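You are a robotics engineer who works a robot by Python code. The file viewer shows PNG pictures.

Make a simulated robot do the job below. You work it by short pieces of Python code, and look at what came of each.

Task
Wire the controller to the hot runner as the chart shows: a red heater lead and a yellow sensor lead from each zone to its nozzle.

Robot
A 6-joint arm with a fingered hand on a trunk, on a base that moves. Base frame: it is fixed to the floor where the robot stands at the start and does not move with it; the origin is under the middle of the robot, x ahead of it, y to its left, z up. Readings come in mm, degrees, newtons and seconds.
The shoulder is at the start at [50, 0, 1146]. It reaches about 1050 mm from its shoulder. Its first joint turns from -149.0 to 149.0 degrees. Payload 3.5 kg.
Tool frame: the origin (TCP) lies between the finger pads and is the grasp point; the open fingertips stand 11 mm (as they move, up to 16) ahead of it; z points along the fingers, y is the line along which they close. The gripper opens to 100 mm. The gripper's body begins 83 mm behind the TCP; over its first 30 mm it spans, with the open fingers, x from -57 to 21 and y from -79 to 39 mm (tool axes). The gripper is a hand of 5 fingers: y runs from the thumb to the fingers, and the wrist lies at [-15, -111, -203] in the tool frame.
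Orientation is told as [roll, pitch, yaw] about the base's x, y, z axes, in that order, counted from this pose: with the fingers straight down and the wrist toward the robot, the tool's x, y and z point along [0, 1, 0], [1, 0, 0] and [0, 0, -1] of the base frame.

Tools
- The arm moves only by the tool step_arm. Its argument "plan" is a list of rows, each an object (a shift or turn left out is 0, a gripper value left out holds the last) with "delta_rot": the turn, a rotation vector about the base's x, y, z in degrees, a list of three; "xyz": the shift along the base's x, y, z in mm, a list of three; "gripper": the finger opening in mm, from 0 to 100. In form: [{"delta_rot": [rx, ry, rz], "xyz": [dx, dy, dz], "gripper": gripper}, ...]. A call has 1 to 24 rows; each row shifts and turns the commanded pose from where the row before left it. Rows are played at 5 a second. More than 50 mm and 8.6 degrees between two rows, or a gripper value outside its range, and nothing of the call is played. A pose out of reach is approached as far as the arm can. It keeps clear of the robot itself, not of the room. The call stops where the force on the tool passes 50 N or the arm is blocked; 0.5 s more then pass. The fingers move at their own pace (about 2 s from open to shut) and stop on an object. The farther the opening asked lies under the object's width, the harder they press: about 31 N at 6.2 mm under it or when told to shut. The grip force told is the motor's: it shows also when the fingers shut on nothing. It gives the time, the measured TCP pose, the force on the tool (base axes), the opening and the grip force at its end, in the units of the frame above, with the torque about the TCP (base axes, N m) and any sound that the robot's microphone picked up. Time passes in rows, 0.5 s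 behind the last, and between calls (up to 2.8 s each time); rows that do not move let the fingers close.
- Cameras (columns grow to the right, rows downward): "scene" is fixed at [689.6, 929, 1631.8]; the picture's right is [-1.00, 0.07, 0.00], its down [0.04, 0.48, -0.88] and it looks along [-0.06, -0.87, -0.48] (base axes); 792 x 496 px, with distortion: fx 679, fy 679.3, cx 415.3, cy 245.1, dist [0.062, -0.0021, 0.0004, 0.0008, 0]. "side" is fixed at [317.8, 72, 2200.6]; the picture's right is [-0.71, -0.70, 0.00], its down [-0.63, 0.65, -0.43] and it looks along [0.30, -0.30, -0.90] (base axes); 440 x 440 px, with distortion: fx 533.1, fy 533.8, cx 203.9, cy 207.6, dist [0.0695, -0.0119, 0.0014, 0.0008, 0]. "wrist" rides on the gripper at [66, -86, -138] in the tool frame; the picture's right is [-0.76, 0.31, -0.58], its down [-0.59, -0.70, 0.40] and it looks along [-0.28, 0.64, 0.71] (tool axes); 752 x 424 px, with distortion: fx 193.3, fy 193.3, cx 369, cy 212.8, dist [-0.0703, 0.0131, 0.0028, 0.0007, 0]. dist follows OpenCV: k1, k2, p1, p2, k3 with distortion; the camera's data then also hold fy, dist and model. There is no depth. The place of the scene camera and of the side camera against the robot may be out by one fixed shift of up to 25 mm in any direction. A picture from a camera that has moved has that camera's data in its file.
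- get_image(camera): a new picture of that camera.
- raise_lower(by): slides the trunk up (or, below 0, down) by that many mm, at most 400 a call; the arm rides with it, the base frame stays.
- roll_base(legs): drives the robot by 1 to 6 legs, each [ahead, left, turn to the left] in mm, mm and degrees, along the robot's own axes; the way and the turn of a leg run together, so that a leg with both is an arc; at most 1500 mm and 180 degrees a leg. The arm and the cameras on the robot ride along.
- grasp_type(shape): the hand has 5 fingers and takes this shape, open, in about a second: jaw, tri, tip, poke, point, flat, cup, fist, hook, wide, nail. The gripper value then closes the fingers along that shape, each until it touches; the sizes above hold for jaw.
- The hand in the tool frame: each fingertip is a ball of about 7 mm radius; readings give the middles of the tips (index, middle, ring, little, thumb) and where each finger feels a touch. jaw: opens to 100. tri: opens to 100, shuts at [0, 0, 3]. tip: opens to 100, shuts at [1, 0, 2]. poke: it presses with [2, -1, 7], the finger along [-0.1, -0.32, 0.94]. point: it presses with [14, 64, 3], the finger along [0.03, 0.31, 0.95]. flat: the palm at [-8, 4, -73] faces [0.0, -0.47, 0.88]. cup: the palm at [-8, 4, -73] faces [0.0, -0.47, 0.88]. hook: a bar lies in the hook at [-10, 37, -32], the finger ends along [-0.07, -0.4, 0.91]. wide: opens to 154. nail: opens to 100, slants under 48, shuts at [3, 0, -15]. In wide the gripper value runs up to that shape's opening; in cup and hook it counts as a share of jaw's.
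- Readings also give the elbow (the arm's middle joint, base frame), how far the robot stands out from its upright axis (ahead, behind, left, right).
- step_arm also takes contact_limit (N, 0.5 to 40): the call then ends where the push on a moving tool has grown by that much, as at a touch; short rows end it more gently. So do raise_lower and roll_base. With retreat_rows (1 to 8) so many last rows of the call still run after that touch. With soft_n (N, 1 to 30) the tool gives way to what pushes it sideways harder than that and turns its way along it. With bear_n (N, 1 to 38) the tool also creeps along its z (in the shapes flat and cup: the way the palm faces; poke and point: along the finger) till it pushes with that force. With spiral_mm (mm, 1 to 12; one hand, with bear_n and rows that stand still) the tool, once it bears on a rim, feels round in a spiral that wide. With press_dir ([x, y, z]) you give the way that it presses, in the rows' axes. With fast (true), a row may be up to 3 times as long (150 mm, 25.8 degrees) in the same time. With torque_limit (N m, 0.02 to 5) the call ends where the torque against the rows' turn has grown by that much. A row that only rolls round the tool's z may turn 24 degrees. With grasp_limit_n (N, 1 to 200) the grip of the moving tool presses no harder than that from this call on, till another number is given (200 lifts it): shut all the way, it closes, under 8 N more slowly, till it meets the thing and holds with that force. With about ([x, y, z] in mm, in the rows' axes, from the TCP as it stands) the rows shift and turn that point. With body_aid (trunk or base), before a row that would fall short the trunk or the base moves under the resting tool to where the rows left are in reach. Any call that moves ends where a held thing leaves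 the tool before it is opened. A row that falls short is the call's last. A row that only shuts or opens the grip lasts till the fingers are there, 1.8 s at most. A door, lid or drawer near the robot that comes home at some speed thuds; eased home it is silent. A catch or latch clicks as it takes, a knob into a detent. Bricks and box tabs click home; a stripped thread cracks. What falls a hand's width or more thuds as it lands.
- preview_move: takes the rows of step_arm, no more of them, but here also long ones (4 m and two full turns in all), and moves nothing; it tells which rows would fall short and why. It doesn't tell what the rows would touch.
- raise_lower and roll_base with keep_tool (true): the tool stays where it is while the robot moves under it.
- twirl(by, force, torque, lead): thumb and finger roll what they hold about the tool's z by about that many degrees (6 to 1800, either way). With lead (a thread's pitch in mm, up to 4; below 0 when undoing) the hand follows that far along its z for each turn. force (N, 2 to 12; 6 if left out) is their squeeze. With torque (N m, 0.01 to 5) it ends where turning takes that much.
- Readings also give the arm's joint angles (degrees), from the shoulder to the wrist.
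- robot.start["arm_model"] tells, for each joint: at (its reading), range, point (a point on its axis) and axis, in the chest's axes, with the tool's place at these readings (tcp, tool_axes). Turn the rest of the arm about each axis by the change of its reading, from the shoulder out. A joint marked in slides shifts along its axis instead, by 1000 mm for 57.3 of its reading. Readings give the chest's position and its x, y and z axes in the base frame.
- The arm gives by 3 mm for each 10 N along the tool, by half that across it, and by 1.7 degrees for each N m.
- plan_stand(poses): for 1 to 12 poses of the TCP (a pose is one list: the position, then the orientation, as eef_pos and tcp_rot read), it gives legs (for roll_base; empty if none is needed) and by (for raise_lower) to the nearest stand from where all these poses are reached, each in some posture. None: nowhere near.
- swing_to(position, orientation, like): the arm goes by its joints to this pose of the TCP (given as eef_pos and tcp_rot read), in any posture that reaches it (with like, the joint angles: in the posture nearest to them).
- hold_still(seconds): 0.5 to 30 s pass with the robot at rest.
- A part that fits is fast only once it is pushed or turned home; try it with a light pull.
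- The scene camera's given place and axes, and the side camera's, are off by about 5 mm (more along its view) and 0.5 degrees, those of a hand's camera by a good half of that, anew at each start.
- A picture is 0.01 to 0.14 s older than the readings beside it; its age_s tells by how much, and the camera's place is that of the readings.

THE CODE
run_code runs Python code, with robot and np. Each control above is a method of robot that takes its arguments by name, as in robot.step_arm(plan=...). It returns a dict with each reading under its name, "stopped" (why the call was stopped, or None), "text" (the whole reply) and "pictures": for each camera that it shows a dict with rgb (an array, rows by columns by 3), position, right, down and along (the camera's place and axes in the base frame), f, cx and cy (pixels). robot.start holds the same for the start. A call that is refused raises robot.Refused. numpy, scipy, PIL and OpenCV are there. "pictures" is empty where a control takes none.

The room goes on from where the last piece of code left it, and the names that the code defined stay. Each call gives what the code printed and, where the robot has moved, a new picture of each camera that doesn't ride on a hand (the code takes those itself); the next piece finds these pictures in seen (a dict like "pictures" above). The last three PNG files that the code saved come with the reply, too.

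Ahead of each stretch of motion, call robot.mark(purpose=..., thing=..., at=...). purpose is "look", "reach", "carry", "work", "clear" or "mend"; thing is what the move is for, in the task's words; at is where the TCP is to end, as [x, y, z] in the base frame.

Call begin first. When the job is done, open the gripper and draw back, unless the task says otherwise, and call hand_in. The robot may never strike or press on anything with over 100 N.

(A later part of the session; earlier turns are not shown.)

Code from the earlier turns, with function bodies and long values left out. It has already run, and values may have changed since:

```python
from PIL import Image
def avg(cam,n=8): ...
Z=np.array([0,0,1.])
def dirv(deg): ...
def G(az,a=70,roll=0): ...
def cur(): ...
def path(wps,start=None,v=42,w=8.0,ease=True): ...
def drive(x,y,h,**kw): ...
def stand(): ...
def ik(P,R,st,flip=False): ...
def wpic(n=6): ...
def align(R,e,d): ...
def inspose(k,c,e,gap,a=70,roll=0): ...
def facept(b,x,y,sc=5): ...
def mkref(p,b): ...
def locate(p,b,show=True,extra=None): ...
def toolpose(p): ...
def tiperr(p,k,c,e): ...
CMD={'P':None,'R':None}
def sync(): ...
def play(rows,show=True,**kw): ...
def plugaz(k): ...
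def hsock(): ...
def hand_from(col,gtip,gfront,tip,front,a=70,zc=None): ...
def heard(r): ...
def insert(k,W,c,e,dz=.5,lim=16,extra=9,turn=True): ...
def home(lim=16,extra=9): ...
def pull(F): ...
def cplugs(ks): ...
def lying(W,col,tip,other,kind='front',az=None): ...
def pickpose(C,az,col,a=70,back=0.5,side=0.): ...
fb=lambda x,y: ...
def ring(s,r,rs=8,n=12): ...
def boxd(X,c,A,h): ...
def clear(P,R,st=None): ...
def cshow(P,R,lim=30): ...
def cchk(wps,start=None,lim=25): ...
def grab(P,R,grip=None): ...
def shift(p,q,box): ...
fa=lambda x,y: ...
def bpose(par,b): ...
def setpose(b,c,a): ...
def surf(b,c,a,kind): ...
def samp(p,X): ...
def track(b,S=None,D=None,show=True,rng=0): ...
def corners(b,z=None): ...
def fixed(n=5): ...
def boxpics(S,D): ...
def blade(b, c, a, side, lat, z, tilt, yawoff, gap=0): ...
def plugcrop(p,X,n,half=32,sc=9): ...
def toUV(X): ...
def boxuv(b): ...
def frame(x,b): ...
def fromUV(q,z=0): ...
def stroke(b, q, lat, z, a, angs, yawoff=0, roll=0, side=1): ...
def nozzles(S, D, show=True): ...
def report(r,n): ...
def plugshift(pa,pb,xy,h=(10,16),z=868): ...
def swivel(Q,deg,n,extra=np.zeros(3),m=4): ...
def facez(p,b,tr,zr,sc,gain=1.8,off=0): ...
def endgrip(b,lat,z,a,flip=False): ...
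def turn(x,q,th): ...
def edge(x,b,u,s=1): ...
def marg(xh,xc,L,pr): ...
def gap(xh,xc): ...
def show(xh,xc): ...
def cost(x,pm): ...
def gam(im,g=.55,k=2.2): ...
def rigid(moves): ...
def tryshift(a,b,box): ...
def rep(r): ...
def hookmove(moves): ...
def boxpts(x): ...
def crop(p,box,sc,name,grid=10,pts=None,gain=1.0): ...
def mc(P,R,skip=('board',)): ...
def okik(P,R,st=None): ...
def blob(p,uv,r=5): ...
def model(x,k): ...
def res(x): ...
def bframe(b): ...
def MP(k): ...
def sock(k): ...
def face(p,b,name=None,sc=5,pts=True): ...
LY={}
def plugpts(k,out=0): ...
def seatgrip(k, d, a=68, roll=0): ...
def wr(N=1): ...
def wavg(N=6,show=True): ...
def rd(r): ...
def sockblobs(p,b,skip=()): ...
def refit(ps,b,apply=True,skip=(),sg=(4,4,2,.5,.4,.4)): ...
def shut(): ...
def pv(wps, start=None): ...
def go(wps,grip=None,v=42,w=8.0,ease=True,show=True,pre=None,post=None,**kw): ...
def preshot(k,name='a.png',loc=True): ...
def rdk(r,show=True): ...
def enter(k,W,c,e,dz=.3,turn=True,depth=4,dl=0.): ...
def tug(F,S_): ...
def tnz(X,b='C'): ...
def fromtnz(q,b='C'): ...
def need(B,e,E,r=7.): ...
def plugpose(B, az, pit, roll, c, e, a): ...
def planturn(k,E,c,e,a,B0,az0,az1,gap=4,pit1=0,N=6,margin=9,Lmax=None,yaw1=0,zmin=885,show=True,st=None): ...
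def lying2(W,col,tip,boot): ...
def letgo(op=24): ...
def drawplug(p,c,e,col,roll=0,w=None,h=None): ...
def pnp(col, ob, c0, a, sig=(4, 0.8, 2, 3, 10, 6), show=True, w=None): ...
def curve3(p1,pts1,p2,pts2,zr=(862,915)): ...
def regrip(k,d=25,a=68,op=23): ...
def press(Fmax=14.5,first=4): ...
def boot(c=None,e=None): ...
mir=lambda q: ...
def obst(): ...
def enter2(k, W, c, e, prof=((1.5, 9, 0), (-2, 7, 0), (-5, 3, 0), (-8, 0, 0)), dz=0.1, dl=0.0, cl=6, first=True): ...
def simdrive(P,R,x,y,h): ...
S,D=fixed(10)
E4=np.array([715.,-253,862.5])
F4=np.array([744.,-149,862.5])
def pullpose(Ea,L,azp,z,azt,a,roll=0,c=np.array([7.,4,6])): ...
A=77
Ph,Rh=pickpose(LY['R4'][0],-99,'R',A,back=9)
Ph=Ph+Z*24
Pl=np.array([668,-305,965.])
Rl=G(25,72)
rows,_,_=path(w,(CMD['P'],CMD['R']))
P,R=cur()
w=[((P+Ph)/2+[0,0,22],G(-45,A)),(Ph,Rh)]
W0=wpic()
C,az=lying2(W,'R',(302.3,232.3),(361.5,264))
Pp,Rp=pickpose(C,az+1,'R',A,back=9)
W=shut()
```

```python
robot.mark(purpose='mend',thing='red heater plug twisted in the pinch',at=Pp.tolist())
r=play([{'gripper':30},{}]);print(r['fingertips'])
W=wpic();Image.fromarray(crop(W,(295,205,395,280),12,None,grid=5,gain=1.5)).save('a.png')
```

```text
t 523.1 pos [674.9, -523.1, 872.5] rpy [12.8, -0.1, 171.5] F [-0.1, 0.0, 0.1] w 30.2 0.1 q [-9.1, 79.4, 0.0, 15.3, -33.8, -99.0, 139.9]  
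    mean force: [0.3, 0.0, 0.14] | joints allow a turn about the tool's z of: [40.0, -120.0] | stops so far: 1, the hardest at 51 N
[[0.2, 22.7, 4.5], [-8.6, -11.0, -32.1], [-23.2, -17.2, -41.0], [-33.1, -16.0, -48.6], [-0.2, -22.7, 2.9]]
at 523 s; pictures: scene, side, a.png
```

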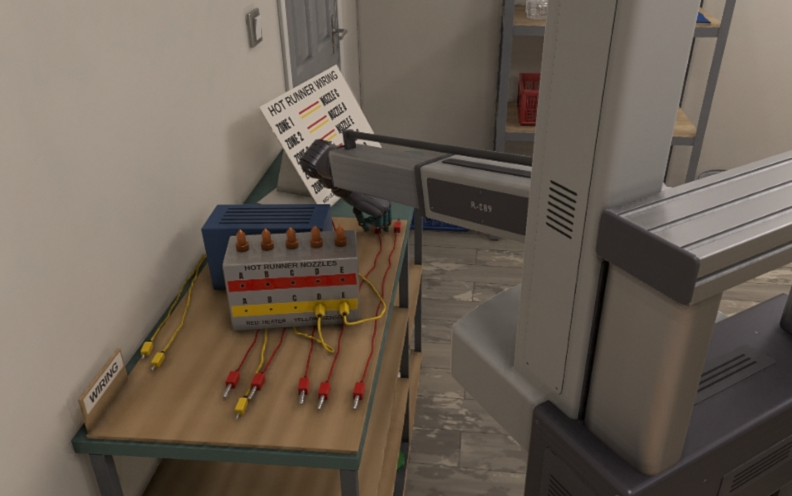

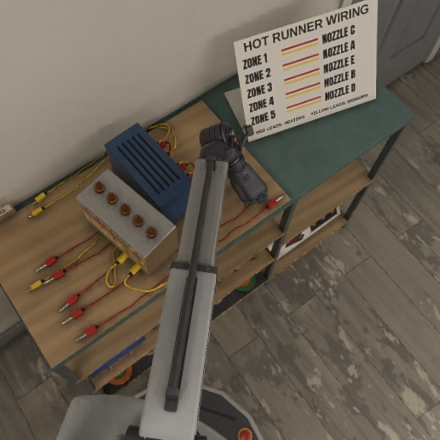

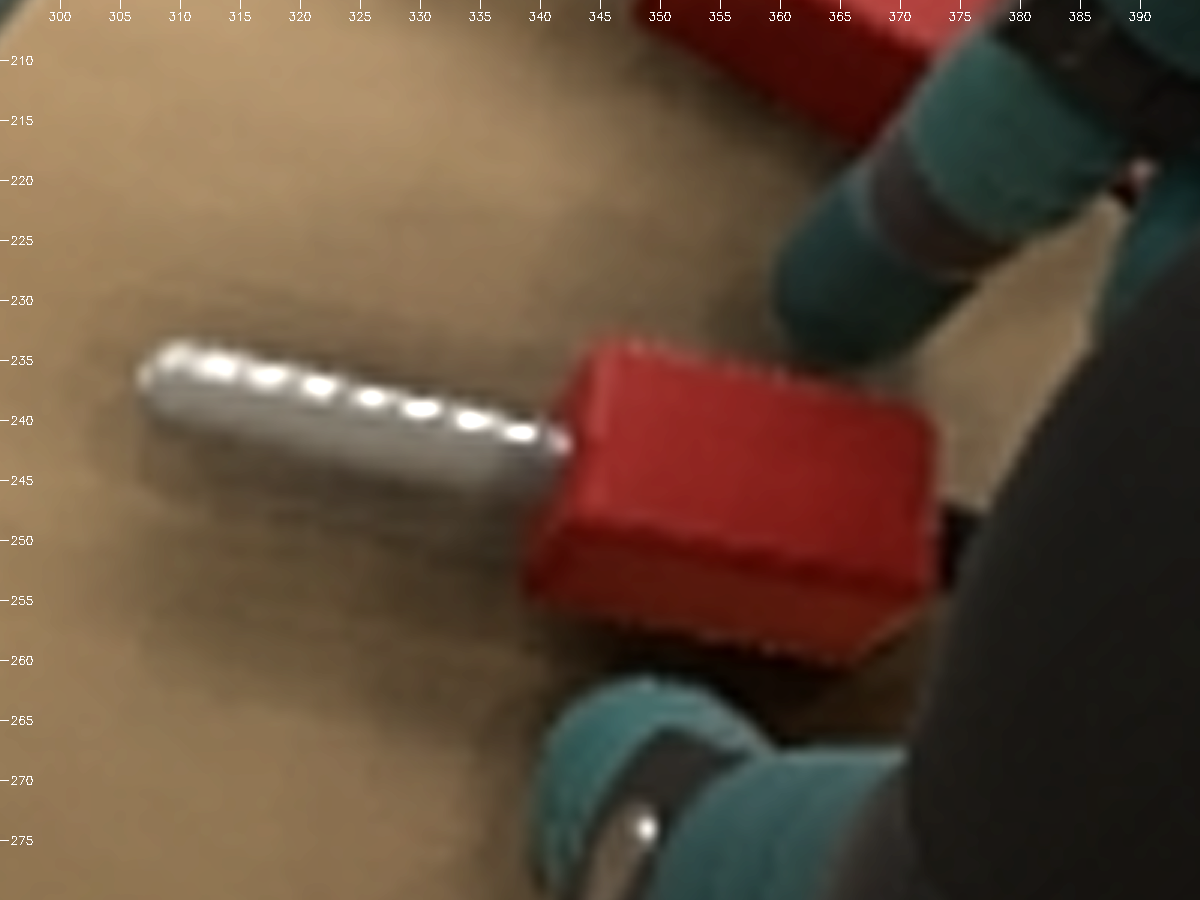

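```python
C,az=lying(W,'R',(306.3,236),(341,243))
Pp,Rp=pickpose(C,az,'R',A,back=4.5);Pp[2]=872.8;print(Pp)
r=go([(Pp,Rp)],v=8,w=6,ease=False)
W=shut();Image.fromarray(crop(W,(302,205,382,260),14,None,grid=5,gain=1.5)).save('a.png')
```

```text
plug [ 672.1 -528.6  868.5] az -80.1 len 30.1
[ 671.2 -523.   872.8]
t 524.4 pos [669.1, -522.1, 871.7] rpy [13.2, 0.2, -170.2] F [0.0, -0.3, 0.6] w 30.1 0.1 q [-9.4, 78.8, 0.0, 12.8, -38.1, -87.6, 126.2]  
    joints allow a turn about the tool's z of: [60.0, -100.0] | stops so far: 1, the hardest at 51 N
t 526.1 pos [669.4, -522.3, 871.6] rpy [13.1, 0.1, -170.2] F [0.0, 0.4, 0.3] w 15.2 30.8 q [-9.4, 78.8, 0.0, 12.8, -38.1, -87.7, 126.3]  
    mean force: [0.16, 0.05, 0.21] | touch: [[0.5, 11.4, 3.4], -, -, -, [-0.5, -3.6, 1.7]] | joints allow a turn about the tool's z of: [60.0, -100.0] | stops so far: 1, the hardest at 51 N
[[1.2, 14.5, 3.8], [-9.2, -15.2, -39.5], [-22.9, -19.5, -47.7], [-31.1, -17.1, -57.9], [0.3, -8.5, 0.5]]
at 526 s; pictures: scene, side, a.png
```

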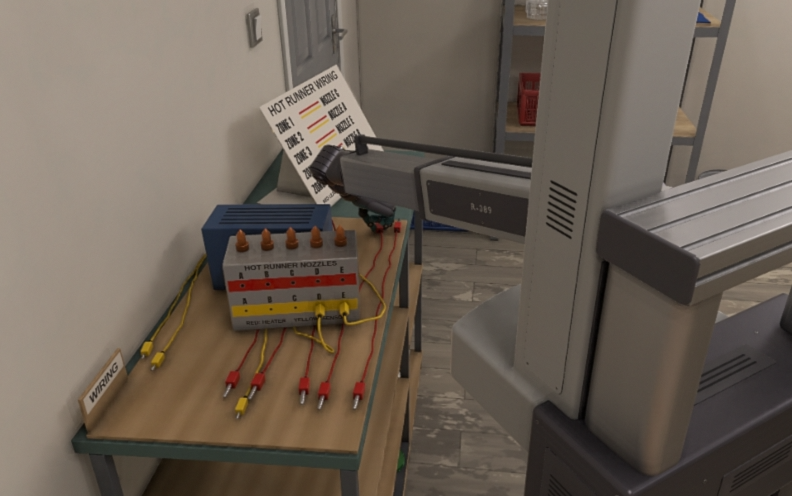

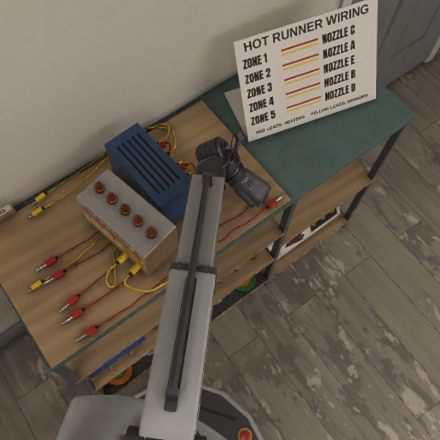

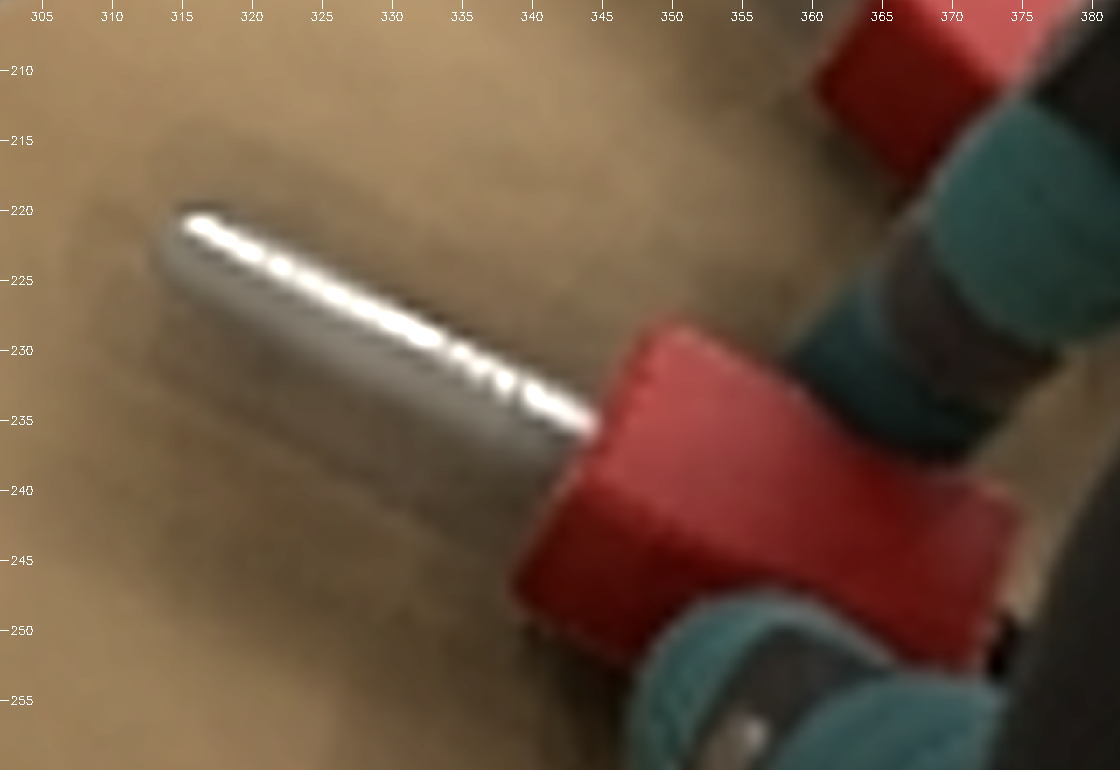

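```python
GT,GF=(313.3,221.8),(343.3,236.7);k='C_R2'
HC,HE=hand_from('R',GT,GF,GT,GF,A)
c1,e1,r1=pnp('R',{0:(349.3,227),2:(343.3,239.3),3:(338.3,247),4:(375,240.7),6:(371,253.5),8:GT},HC,A,sig=(4,.8,1,3,1.5,6))
print(np.linalg.norm(boot()-E4))
def pp(Ea,L,azp,z,azt,pit=0):
    B=Ea+dirv(azp)*np.sqrt(L**2-(z-Ea[2])**2);B[2]=z;return plugpose(B,azt,pit,0,HC,HE,A)[:2]
w=[pp(E4,256,-102,898,-92),pp(E4,259,-118,912,-110),pp(E4,259,-137,908,-128),pp(E4,258,-154,893,-140)]
print(cchk(w),pv(w),[ik(*x,stand()).round() for x in w])
robot.mark(purpose='work',thing='draw the red heater lead out from under the hot runner',at=pp(F4,372,-150,893,-140)[0].tolist())
r=go(w)
W=wpic();Image.fromarray(crop(W,(280,180,752,424),2.9,None,grid=20,gain=1.5)).save('a.png')
```

```text
c0 [2.1 4.6 4.4] len 29.7 finger mid y 3.0
fwd,lat,up,yaw,pitch [-0.3 -0.  -0.2 -1.6 -0.6] res [-0.3 -0.3  0.6  0.4] c [2.2 3.9 3.5] tip [44.9  2.7 13.9]
fwd,lat,up,yaw,pitch,roll [ 0.1  0.2 -1.3 -0.8 -0.6  5.1] sd [0.2 0.5 0.7 0.9 1.1 2.5] res [-0.2 -1.4 -0.7  0.2 -1.4  1.5  1.6 -0.8  1.1  1.1 -0.1 -0.5] c [2.  4.1 4.8] tip [44.8  3.5 15.1]
256.4698739412946
rows 10 ok min [  -9.5   78.9  598.   -38.2 -112.4  126. ] max [  3.7  82.3 724.1 -21.1 -87.8 167.6]
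clearance {'board': (16, 'thumb', 0)}
True (True, 'every row is in reach') [array([ -9.,  81., 723., -36., -97., 135.]), array([  -4.,   82.,  699.,  -32., -105.,  146.]), array([   1.,   81.,  653.,  -26., -111.,  158.]), array([   4.,   79.,  598.,  -21., -112.,  168.])]
t 528.6 pos [472.9, -382.3, 896.6] rpy [13.7, 0.3, 128.4] F [0.5, 0.0, -0.4] w 14.9 30.9 q [3.8, 79.1, 0.0, 6.7, -21.1, -112.0, 167.8]  
    touch: [[0.7, 11.7, 2.7], -, -, -, [0.2, -4.4, 2.4]] | joints allow a turn about the tool's z of: [0.0, -80.0] | stops so far: 1, the hardest at 51 N
at 530 s; pictures: scene, side, a.png
```

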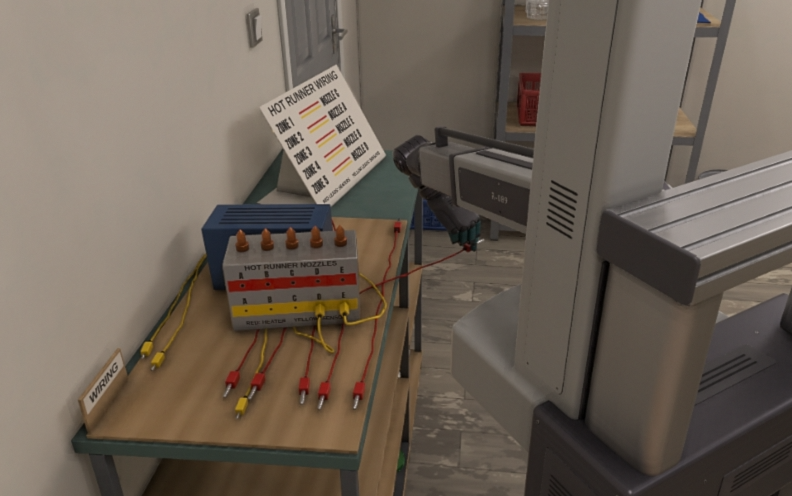

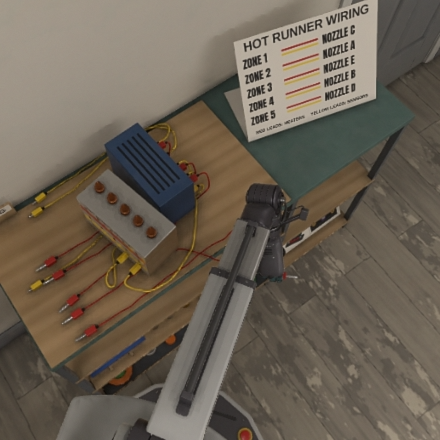

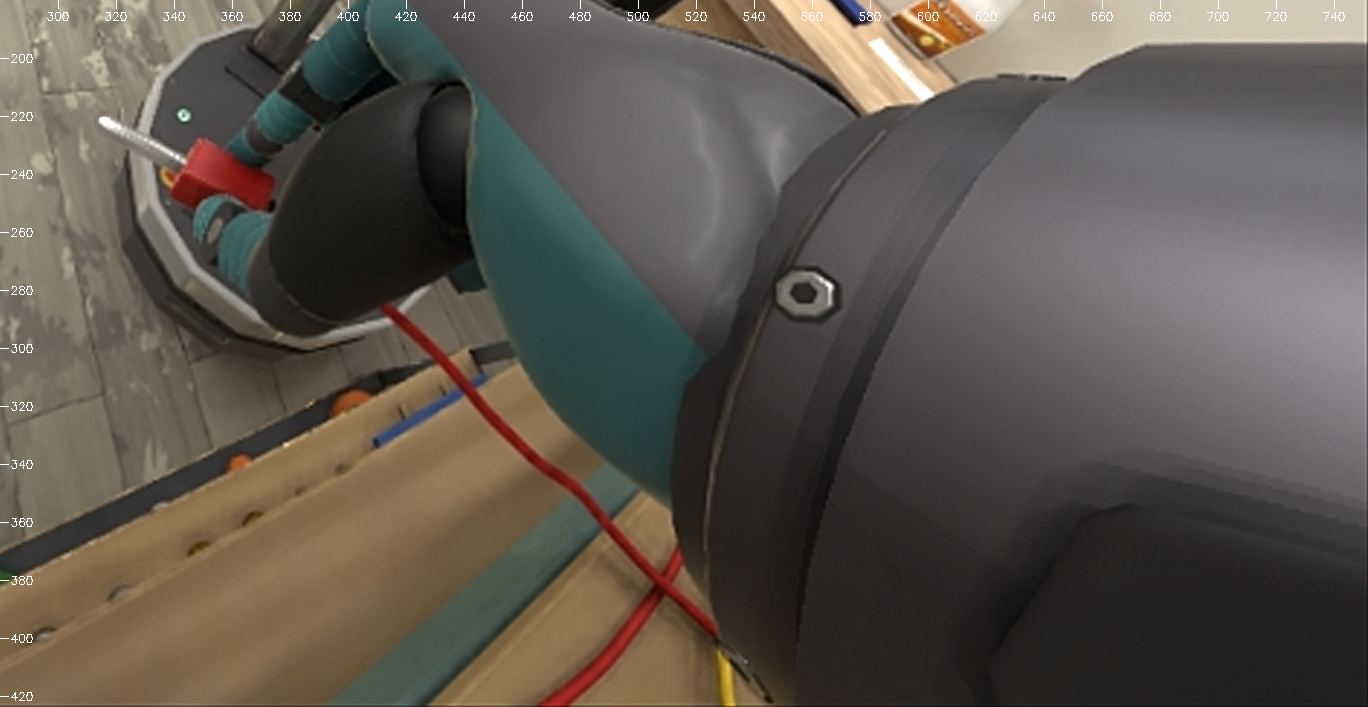

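```python
def pull(mm,cl,az=178,step=3):
    m=int(np.ceil(mm/step));r=play([{'xyz':(dirv(az)*mm/m).tolist()}]*m,show=False,contact_limit=cl)
    F=np.array(r['force']);print('pos',r['eef_pos'],'F',F,'T %.1f az %.0f'%(np.linalg.norm(F),np.degrees(np.arctan2(F[1],F[0]))),'grip',r['grasp_force'],r['fingertips'][0],r['fingertips'][4],'L %.1f'%np.linalg.norm(boot()-E4),heard(r),(r['stopped'] or '')[:60]);return r
def look2():
    global W,S,D
    W=wpic(4);S,D=fixed(6)
    Image.fromarray(np.hstack([crop(W,(302,205,382,265),10,None,grid=10,gain=1.5),crop(D,(130,225,210,300),8,None,grid=10,gain=1.4)])).save('a.png')
r=pull(24,8);look2()
```

```text
pos [454.7, -379.5, 896.8] F [ 5.5  3.3 -0.5] T 6.4 az 31 grip 30.9 [1.2, 14.5, 3.8] [0.3, -8.5, 0.5] L 273.2 [] stopped in row 8: the force on the tool changed by as much a
at 532 s; pictures: scene, side, a.png
```

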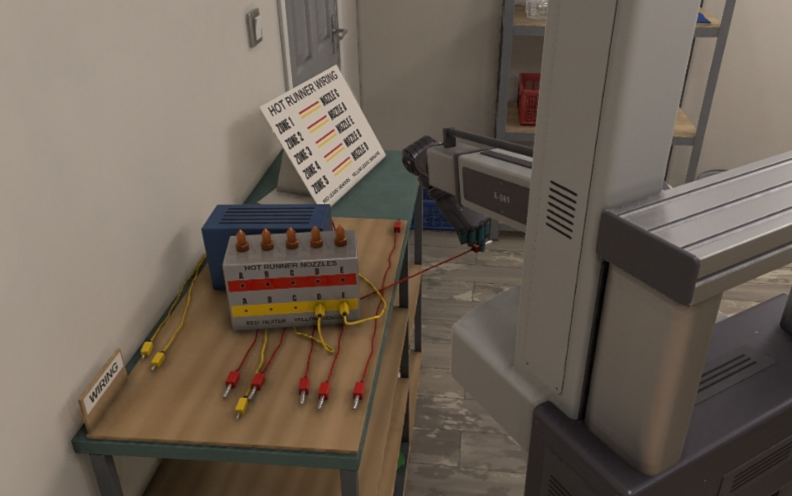

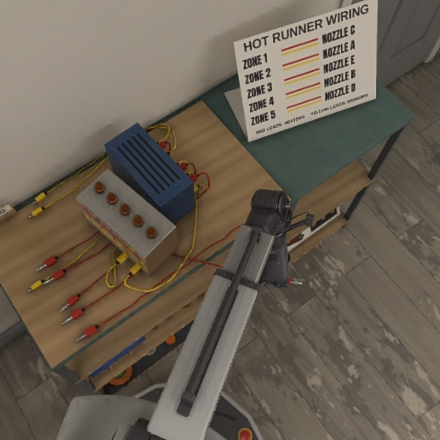

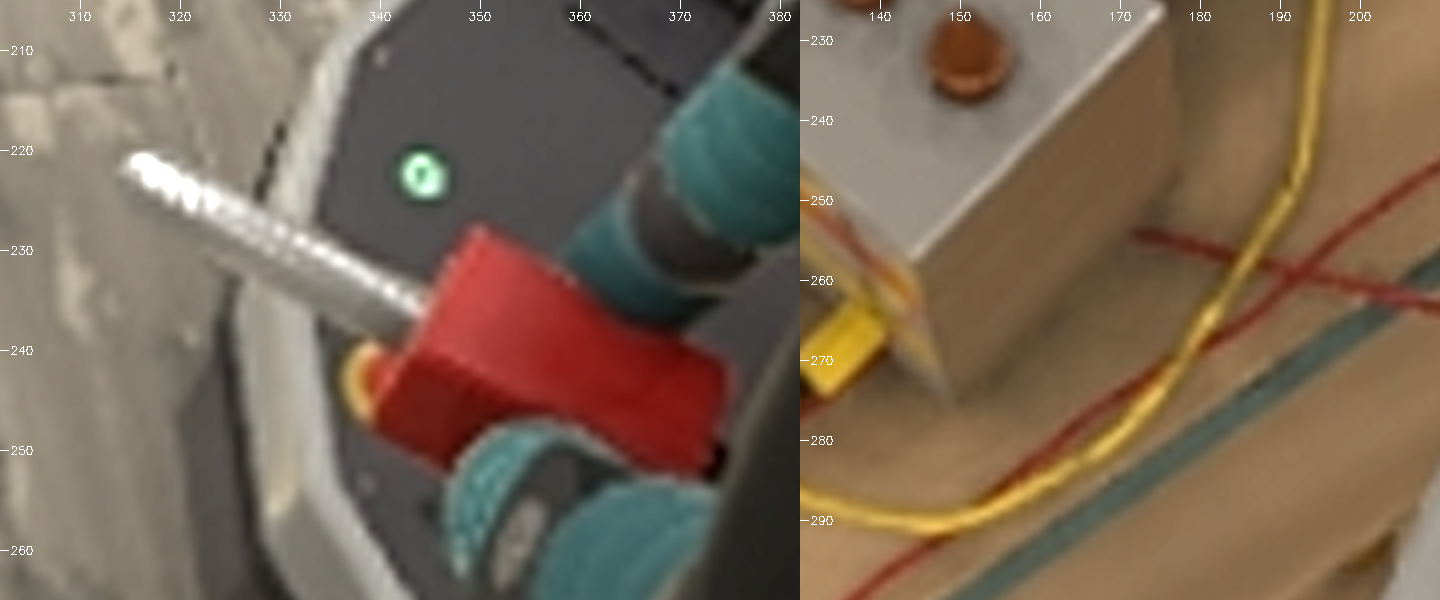

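```python
r=pull(9,7,az=170);look2()
```

```text
pos [447.4, -378.3, 895.9] F [ 7.2  4.1 -1.4] T 8.4 az 30 grip 30.9 [1.2, 14.5, 3.8] [0.3, -8.5, 0.5] L 279.3 []
at 537 s; pictures: scene, side, a.png
```

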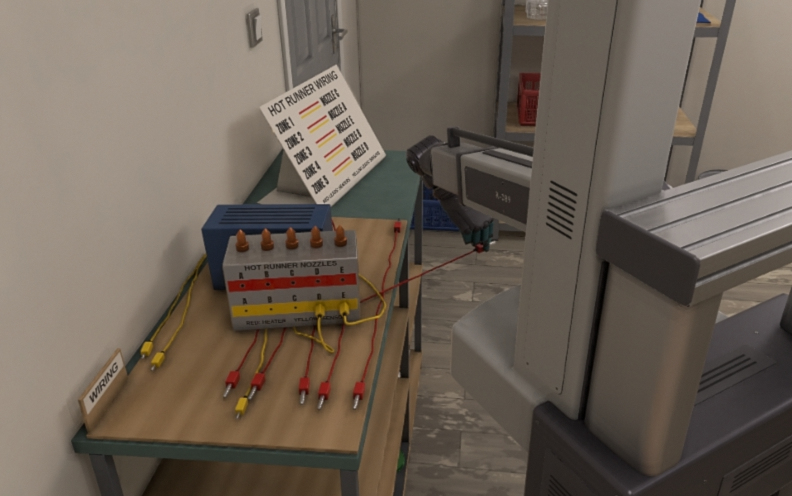

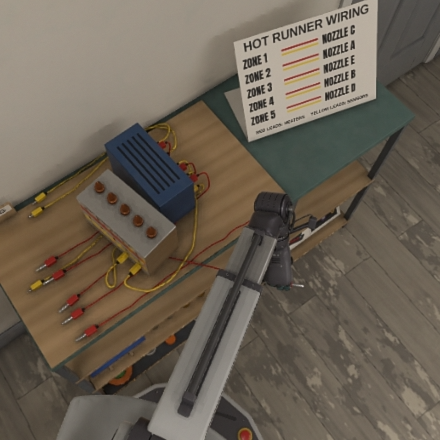

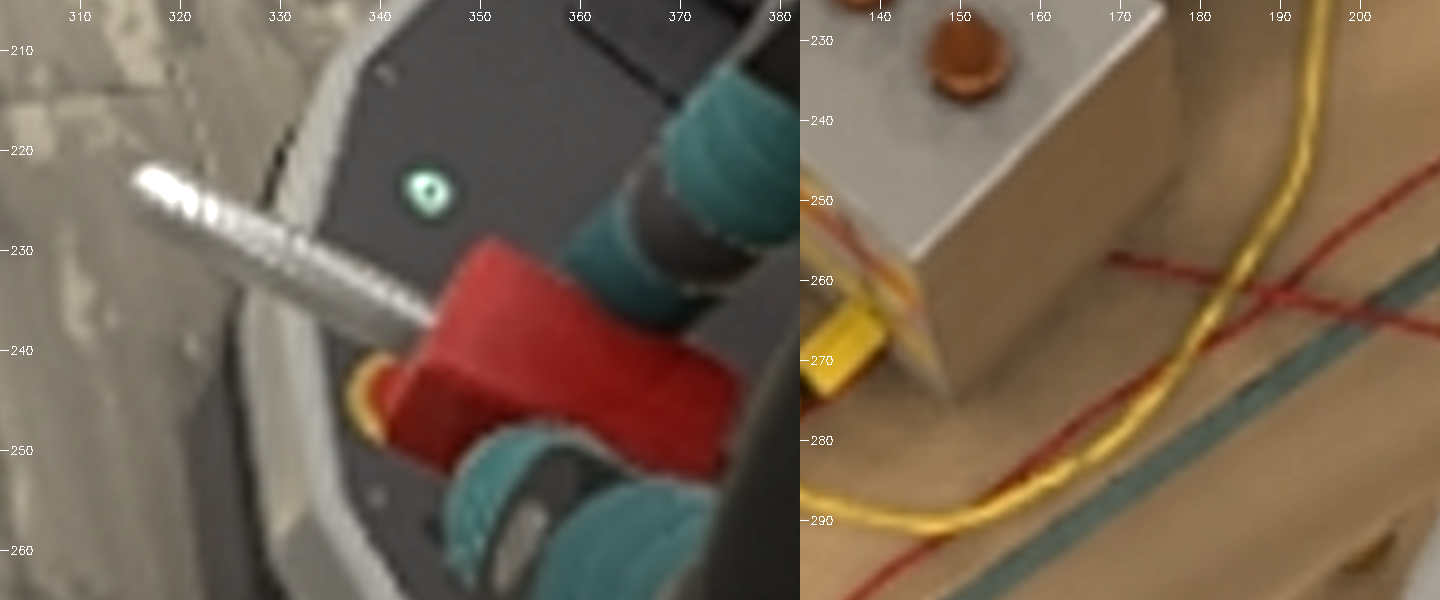

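```python
def look2(n=2):
    global W,D
    W=wpic(n);D=avg('side',n);D['cam']='side'
    Image.fromarray(np.hstack([crop(W,(302,205,382,265),10,None,grid=10,gain=1.5),crop(D,(130,225,210,300),8,None,grid=10,gain=1.4)])).save('a.png')
r=pull(32,6,az=142,step=4);print(r['joint angles']);look2()
```

```text
pos [430.3, -364.5, 895.4] F [ 5.9  3.3 -1.4] T 6.9 az 29 grip 31.2 [1.3, 13.9, 3.3] [-0.4, -9.8, 1.6] L 290.1 [] stopped in row 7: the force on the tool changed by as much a
[7.2, 78.4, 0.0, 5.0, -22.7, -110.2, 164.7]
at 543 s; pictures: scene, side, a.png
```

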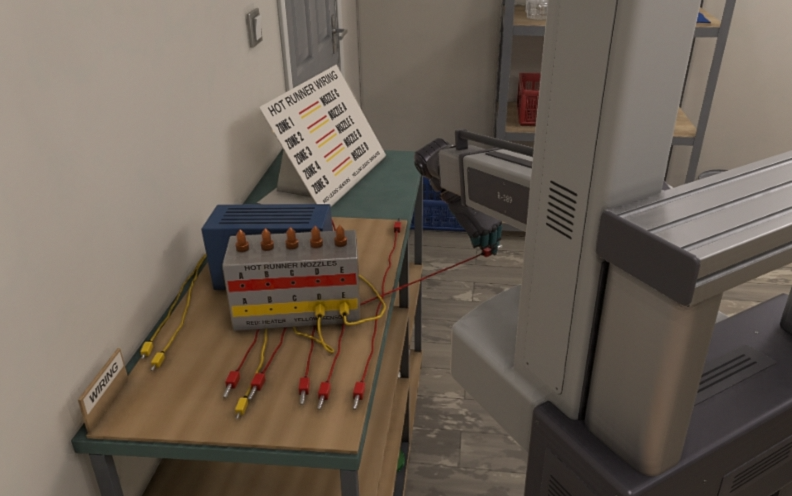

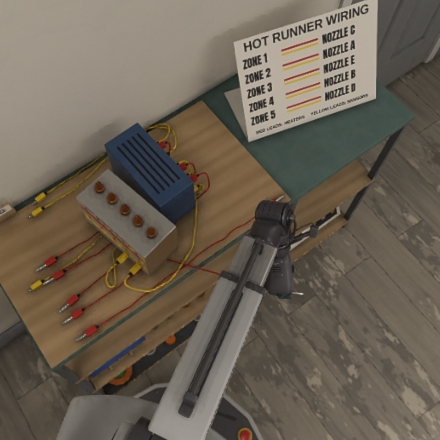

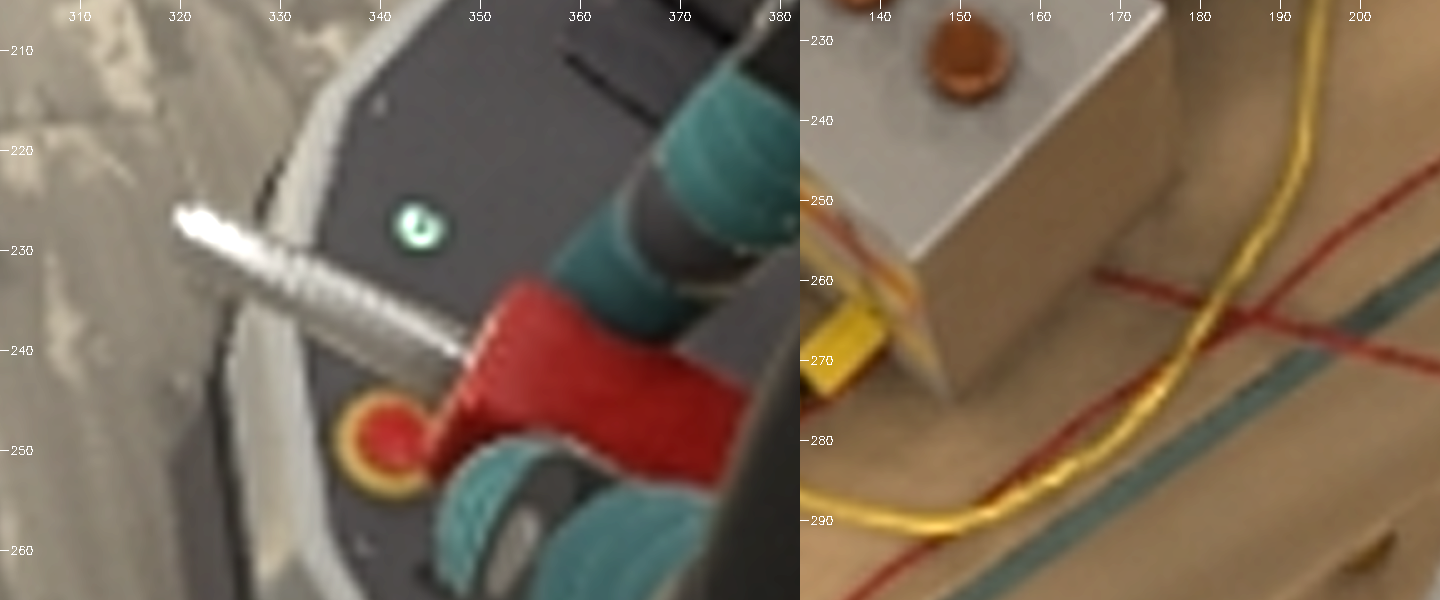

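```python
E4b=np.array([716.,-215,862.5])
HC=HC-HE*7.
Lb=np.linalg.norm(boot()-E4b);print(Lb)
Bd=np.array([677.,-505,869.6]);Pd,Rd,_=plugpose(Bd,-99,0,0,HC,HE,A)
w=[pp(E4b,Lb-9,-140,903,-133),pp(E4b,Lb-10,-120,912,-116),pp(E4b,Lb-12,-103,900,-101),(Pd+Z*10,Rd),(Pd,Rd)]
print(cchk(w),pv(w),Pd,np.linalg.norm(Bd-E4b))
robot.mark(purpose='mend',thing='red heater plug: grip it behind its shoulder for the pull',at=Pd.tolist())
r=go(w[:-1]);W=wpic(4);Image.fromarray(crop(W,(295,195,395,270),12,None,grid=5,gain=1.5)).save('a.png')
```

```text
298.8855385358227
rows 9 ok min [  -9.    78.5  567.   -33.8 -110.9  141.4] max [  7.1  82.1 757.5 -22.7 -99.7 164.7]
clearance {'board': (17, 'thumb', 9)}
True (True, 'every row is in reach') [ 676.8 -532.   872.5] 292.6967885030514
t 548.6 pos [675.8, -533.9, 883.4] rpy [13.6, -0.1, 169.5] F [-0.3, 2.7, -0.3] w 14.7 31.0 q [-8.8, 80.3, 0.0, 15.9, -34.1, -100.2, 141.3]  
    touch: [[1.0, 10.7, 3.3], -, -, -, [0.5, -4.8, 2.7]] | joints allow a turn about the tool's z of: [30.0, -300.0] | stops so far: 1, the hardest at 51 N
at 549 s; pictures: scene, side, a.png
```

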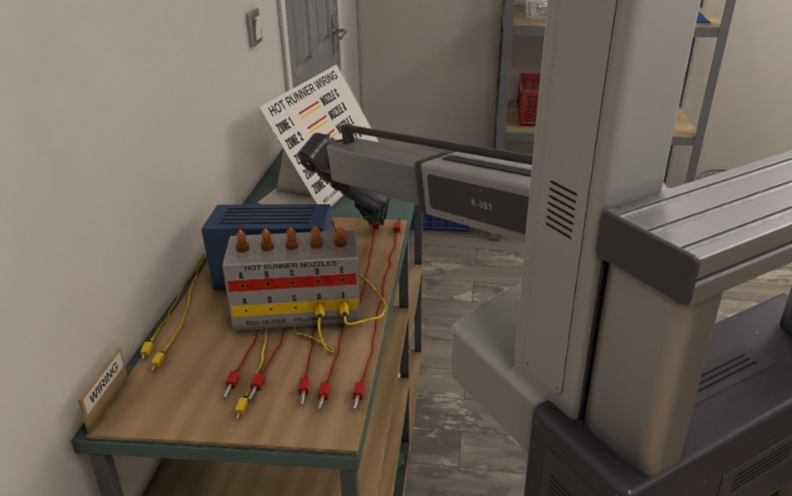

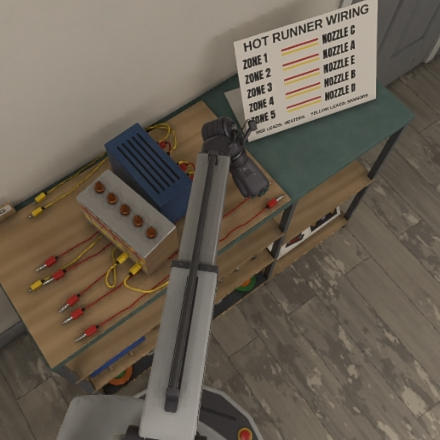

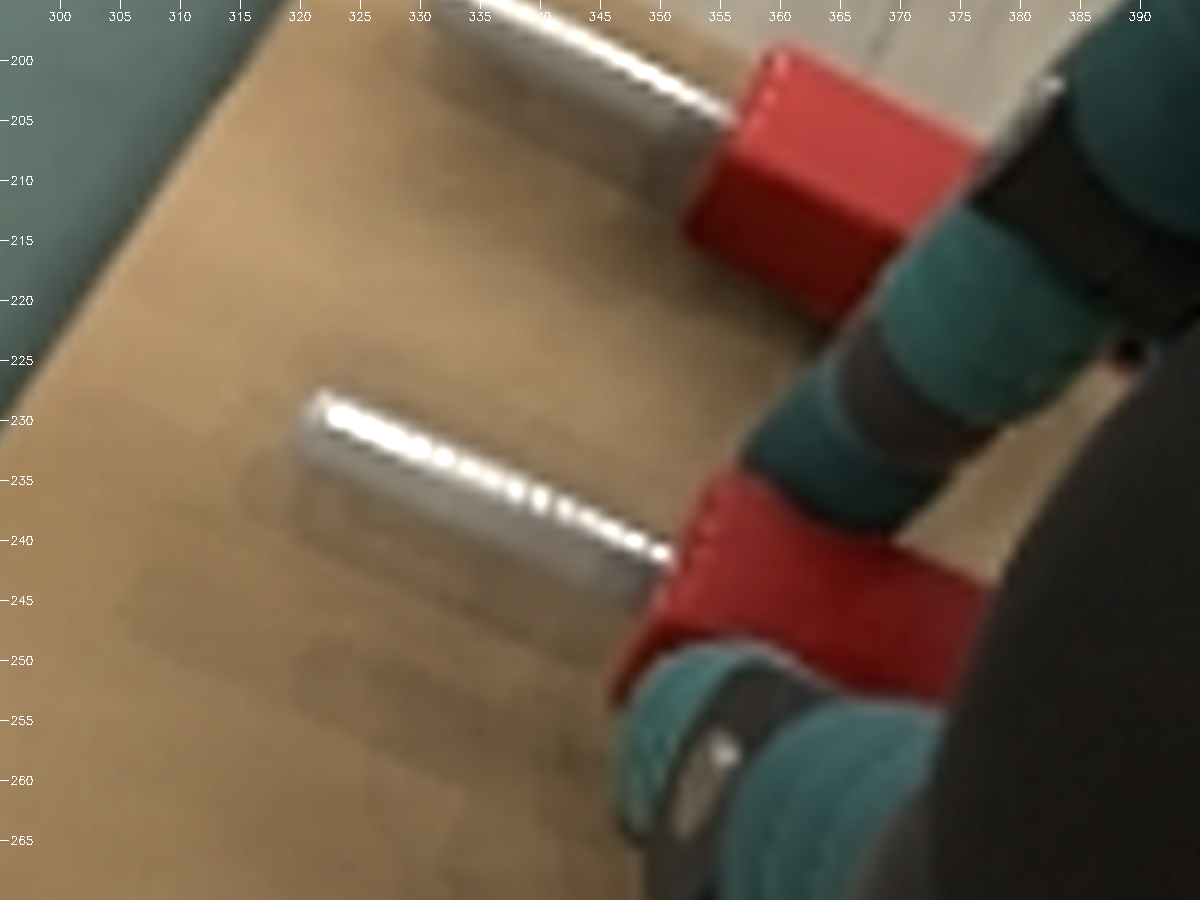

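```python
Pd2=Pd+dirv(81)*9;Pd2[2]=873.0
r=go([(Pd2,Rd)],v=8,ease=False,post=[{'gripper':27}],show=False)
Pb=Pd2+dirv(81)*22
r=go([(Pb,Rd)],v=12,ease=False)
W=wpic(4);Image.fromarray(crop(W,(285,195,385,270),12,None,grid=5,gain=1.5)).save('a.png')
```

```text
t 553.4 pos [679.9, -502.8, 872.7] rpy [13.8, -0.1, 169.5] F [0.9, 0.6, 0.0] w 31.2 0.2 q [-10.6, 79.3, 0.0, 14.7, -33.4, -100.2, 143.4]  
    joints allow a turn about the tool's z of: [30.0, -130.0] | stops so far: 1, the hardest at 51 N
at 553 s; pictures: scene, side, a.png
```

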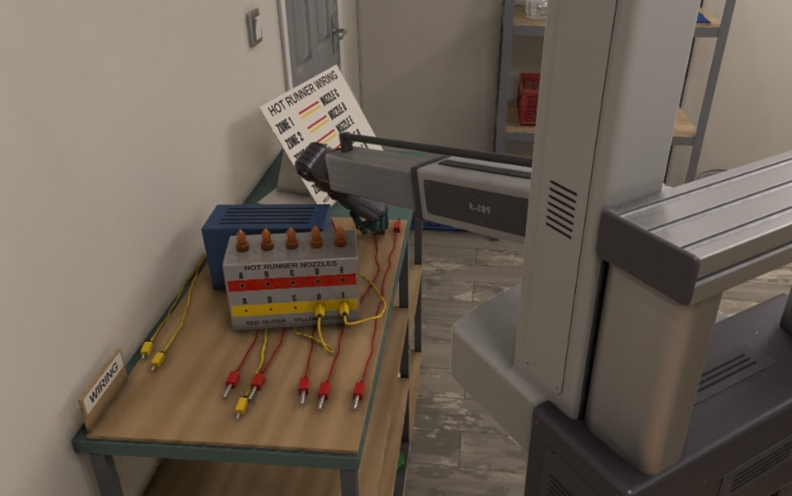

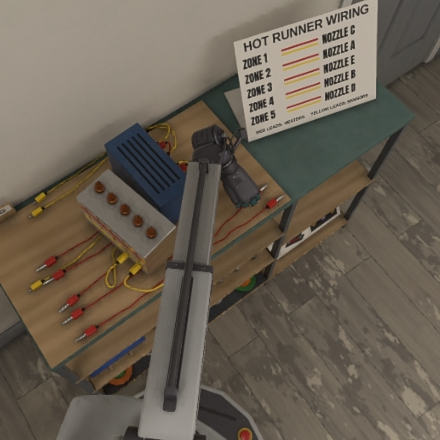

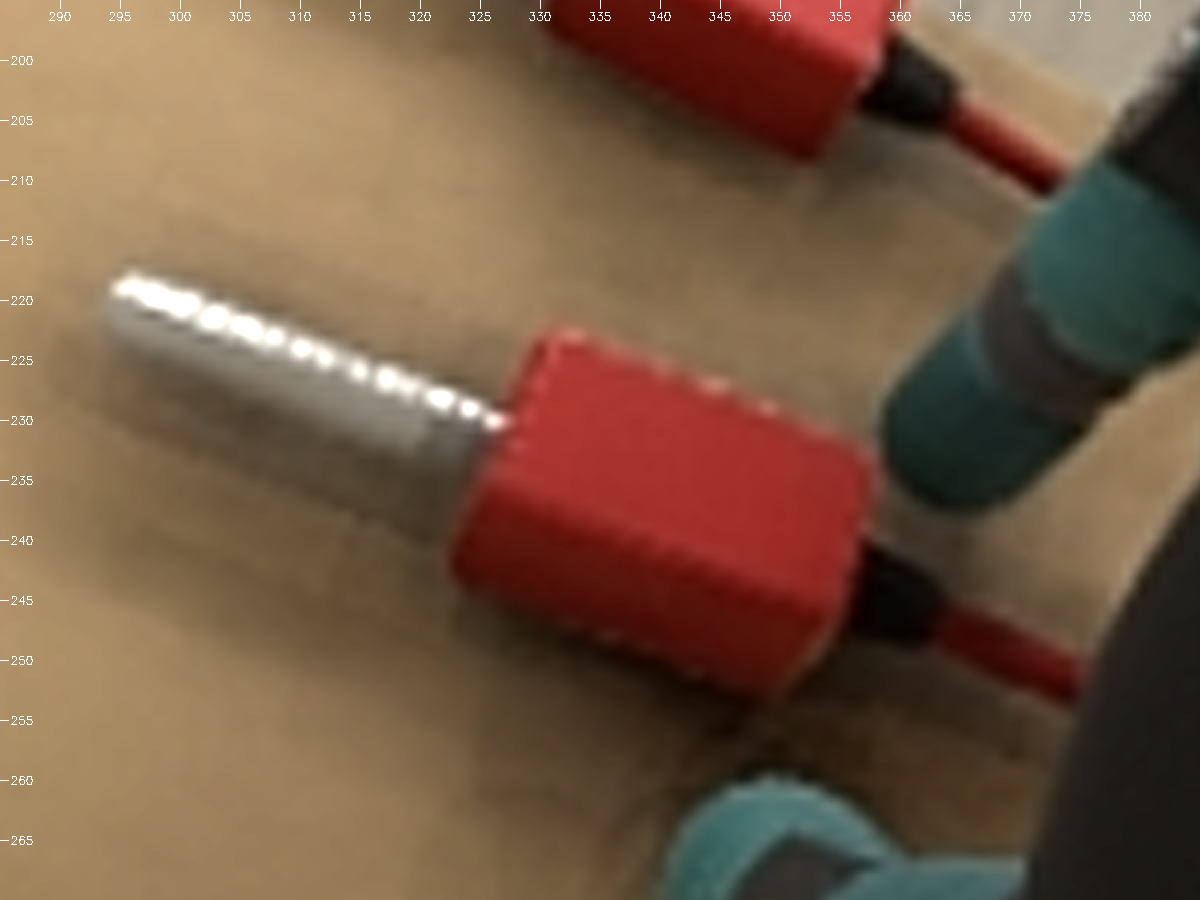

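```python
C,az=lying2(W,'R',(293.5,219.7),(363.5,247))
Pp,Rp=pickpose(C,az,'R',A+3,back=21.5,side=2.5);Pp[2]=871.2;print(Pp)
r=go([(Pp,Rp)],v=5,w=4,ease=False)
W=shut();Image.fromarray(crop(W,(285,195,385,270),12,None,grid=5,gain=1.5)).save('a.png')
```

```text
plug [ 674.4 -522.6  868.5] az -93.2 len 67.2 boot [-197.  137.  868.]
[ 678.1 -500.   871.2]
t 554.5 pos [677.0, -499.1, 871.8] rpy [10.1, 0.1, 176.6] F [0.3, 0.2, 0.6] w 31.2 0.1 q [-10.2, 79.4, 0.0, 14.2, -33.4, -98.1, 135.2]  
    joints allow a turn about the tool's z of: [40.0, -290.0] | stops so far: 1, the hardest at 51 N
t 557.0 pos [677.1, -499.1, 871.9] rpy [10.1, 0.1, 176.5] F [1.0, -0.1, 0.3] w 5.3 0.0 q [-10.2, 79.4, 0.0, 14.2, -33.4, -98.1, 135.3]  
    mean force: [0.09, 0.16, -0.02] | joints allow a turn about the tool's z of: [40.0, -290.0] | stops so far: 1, the hardest at 51 N
t 557.7 pos [677.0, -499.1, 871.8] rpy [10.1, 0.1, 176.5] F [0.0, -0.1, -0.6] w 6.1 11.7 q [-10.2, 79.4, 0.0, 14.2, -33.4, -98.1, 135.3]  
    mean force: [0.53, 0.4, -0.13] | touch: [[1.5, 7.3, 4.0], -, -, -, [2.4, 1.6, 3.7]] | joints allow a turn about the tool's z of: [40.0, -290.0] | stops so far: 1, the hardest at 51 N
[[1.6, 10.9, 3.2], [-9.2, -10.4, -32.4], [-22.9, -17.3, -42.7], [-33.3, -16.6, -49.6], [1.4, -4.0, 2.4]]
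at 558 s; pictures: scene, side, a.png
```

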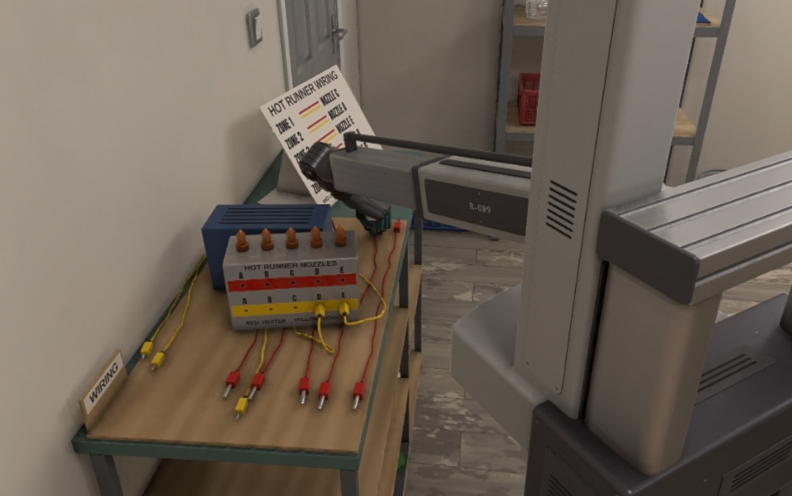

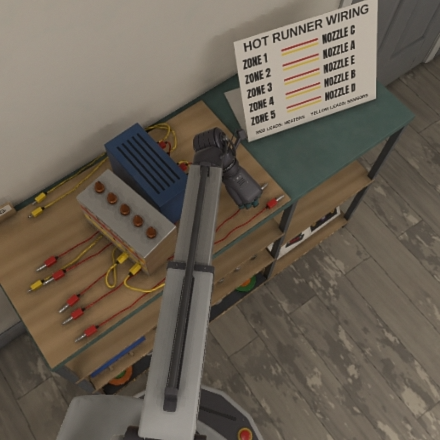

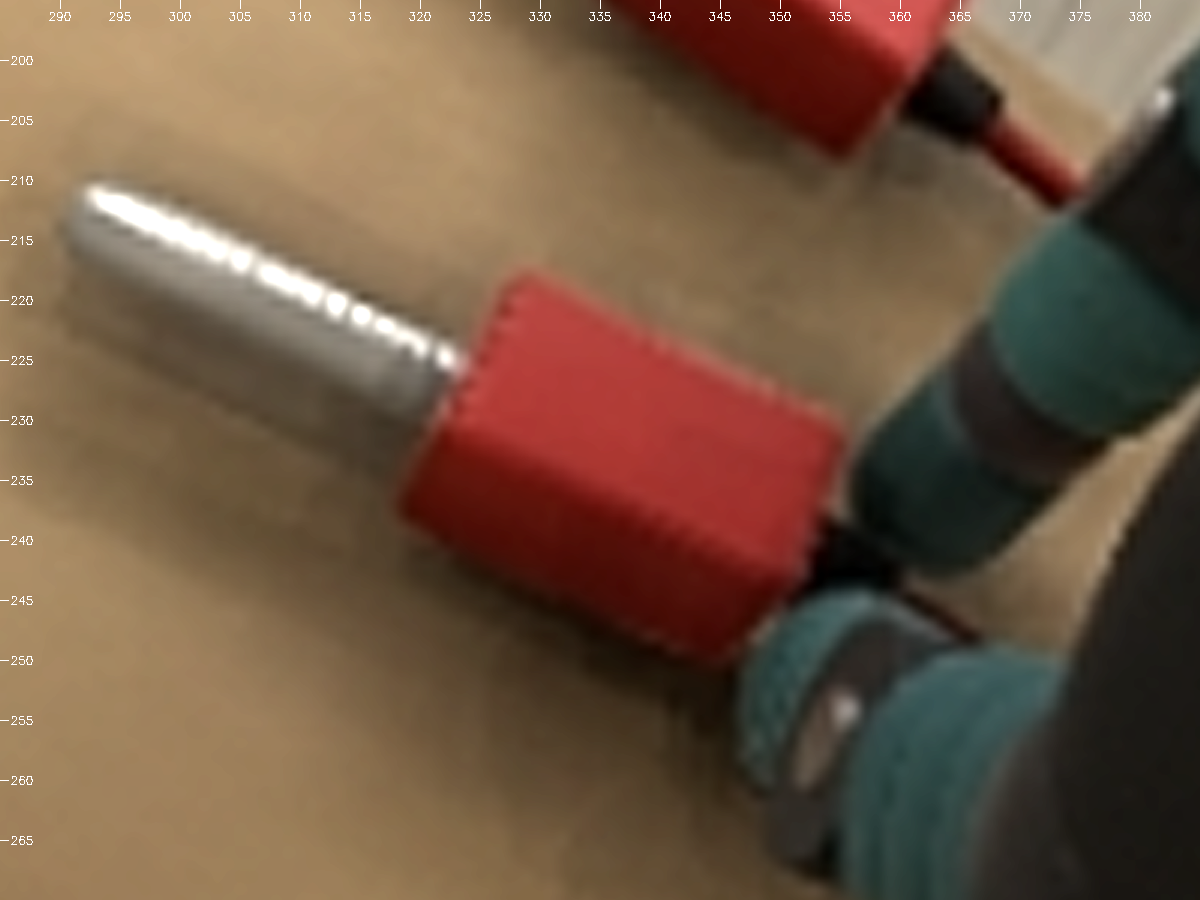

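```python
HCb=np.array([24.,3.4,8.5]);HC=HCb.copy();A=80;HE=np.array([np.sin(np.radians(A)),0,np.cos(np.radians(A))])
r=play([{'xyz':[-1,-1,5]},{'xyz':[-1,-2,4],'delta_rot':[0,0,-2]}]);print(r['fingertips'])
r=pull(24,15,az=-99);look2()
```

```text
t 558.6 pos [675.7, -503.9, 880.7] rpy [10.2, -0.1, 174.8] F [1.0, 1.2, 0.1] w 0.0 5.6 q [-9.9, 80.1, 0.0, 14.4, -33.1, -99.6, 136.1]  
    touch: [[1.2, 4.9, 5.5], -, -, -, [0.7, 0.6, 5.6]] | joints allow a turn about the tool's z of: [40.0, -290.0] | stops so far: 1, the hardest at 51 N
[[2.5, 8.6, 1.8], [-9.0, -11.9, -36.1], [-22.7, -19.3, -49.2], [-31.9, -16.4, -57.4], [1.2, -5.1, 2.6]]
pos [675.7, -504.3, 880.8] F [-0.6  0.9  0.6] T 1.2 az 124 grip 10.5 [2.2, 4.6, 0.8] [3.0, -3.5, 3.2] L 257.6 [] stopped in row 2: the held thing left the tool; the commande
at 559 s; pictures: scene, side, a.png
```

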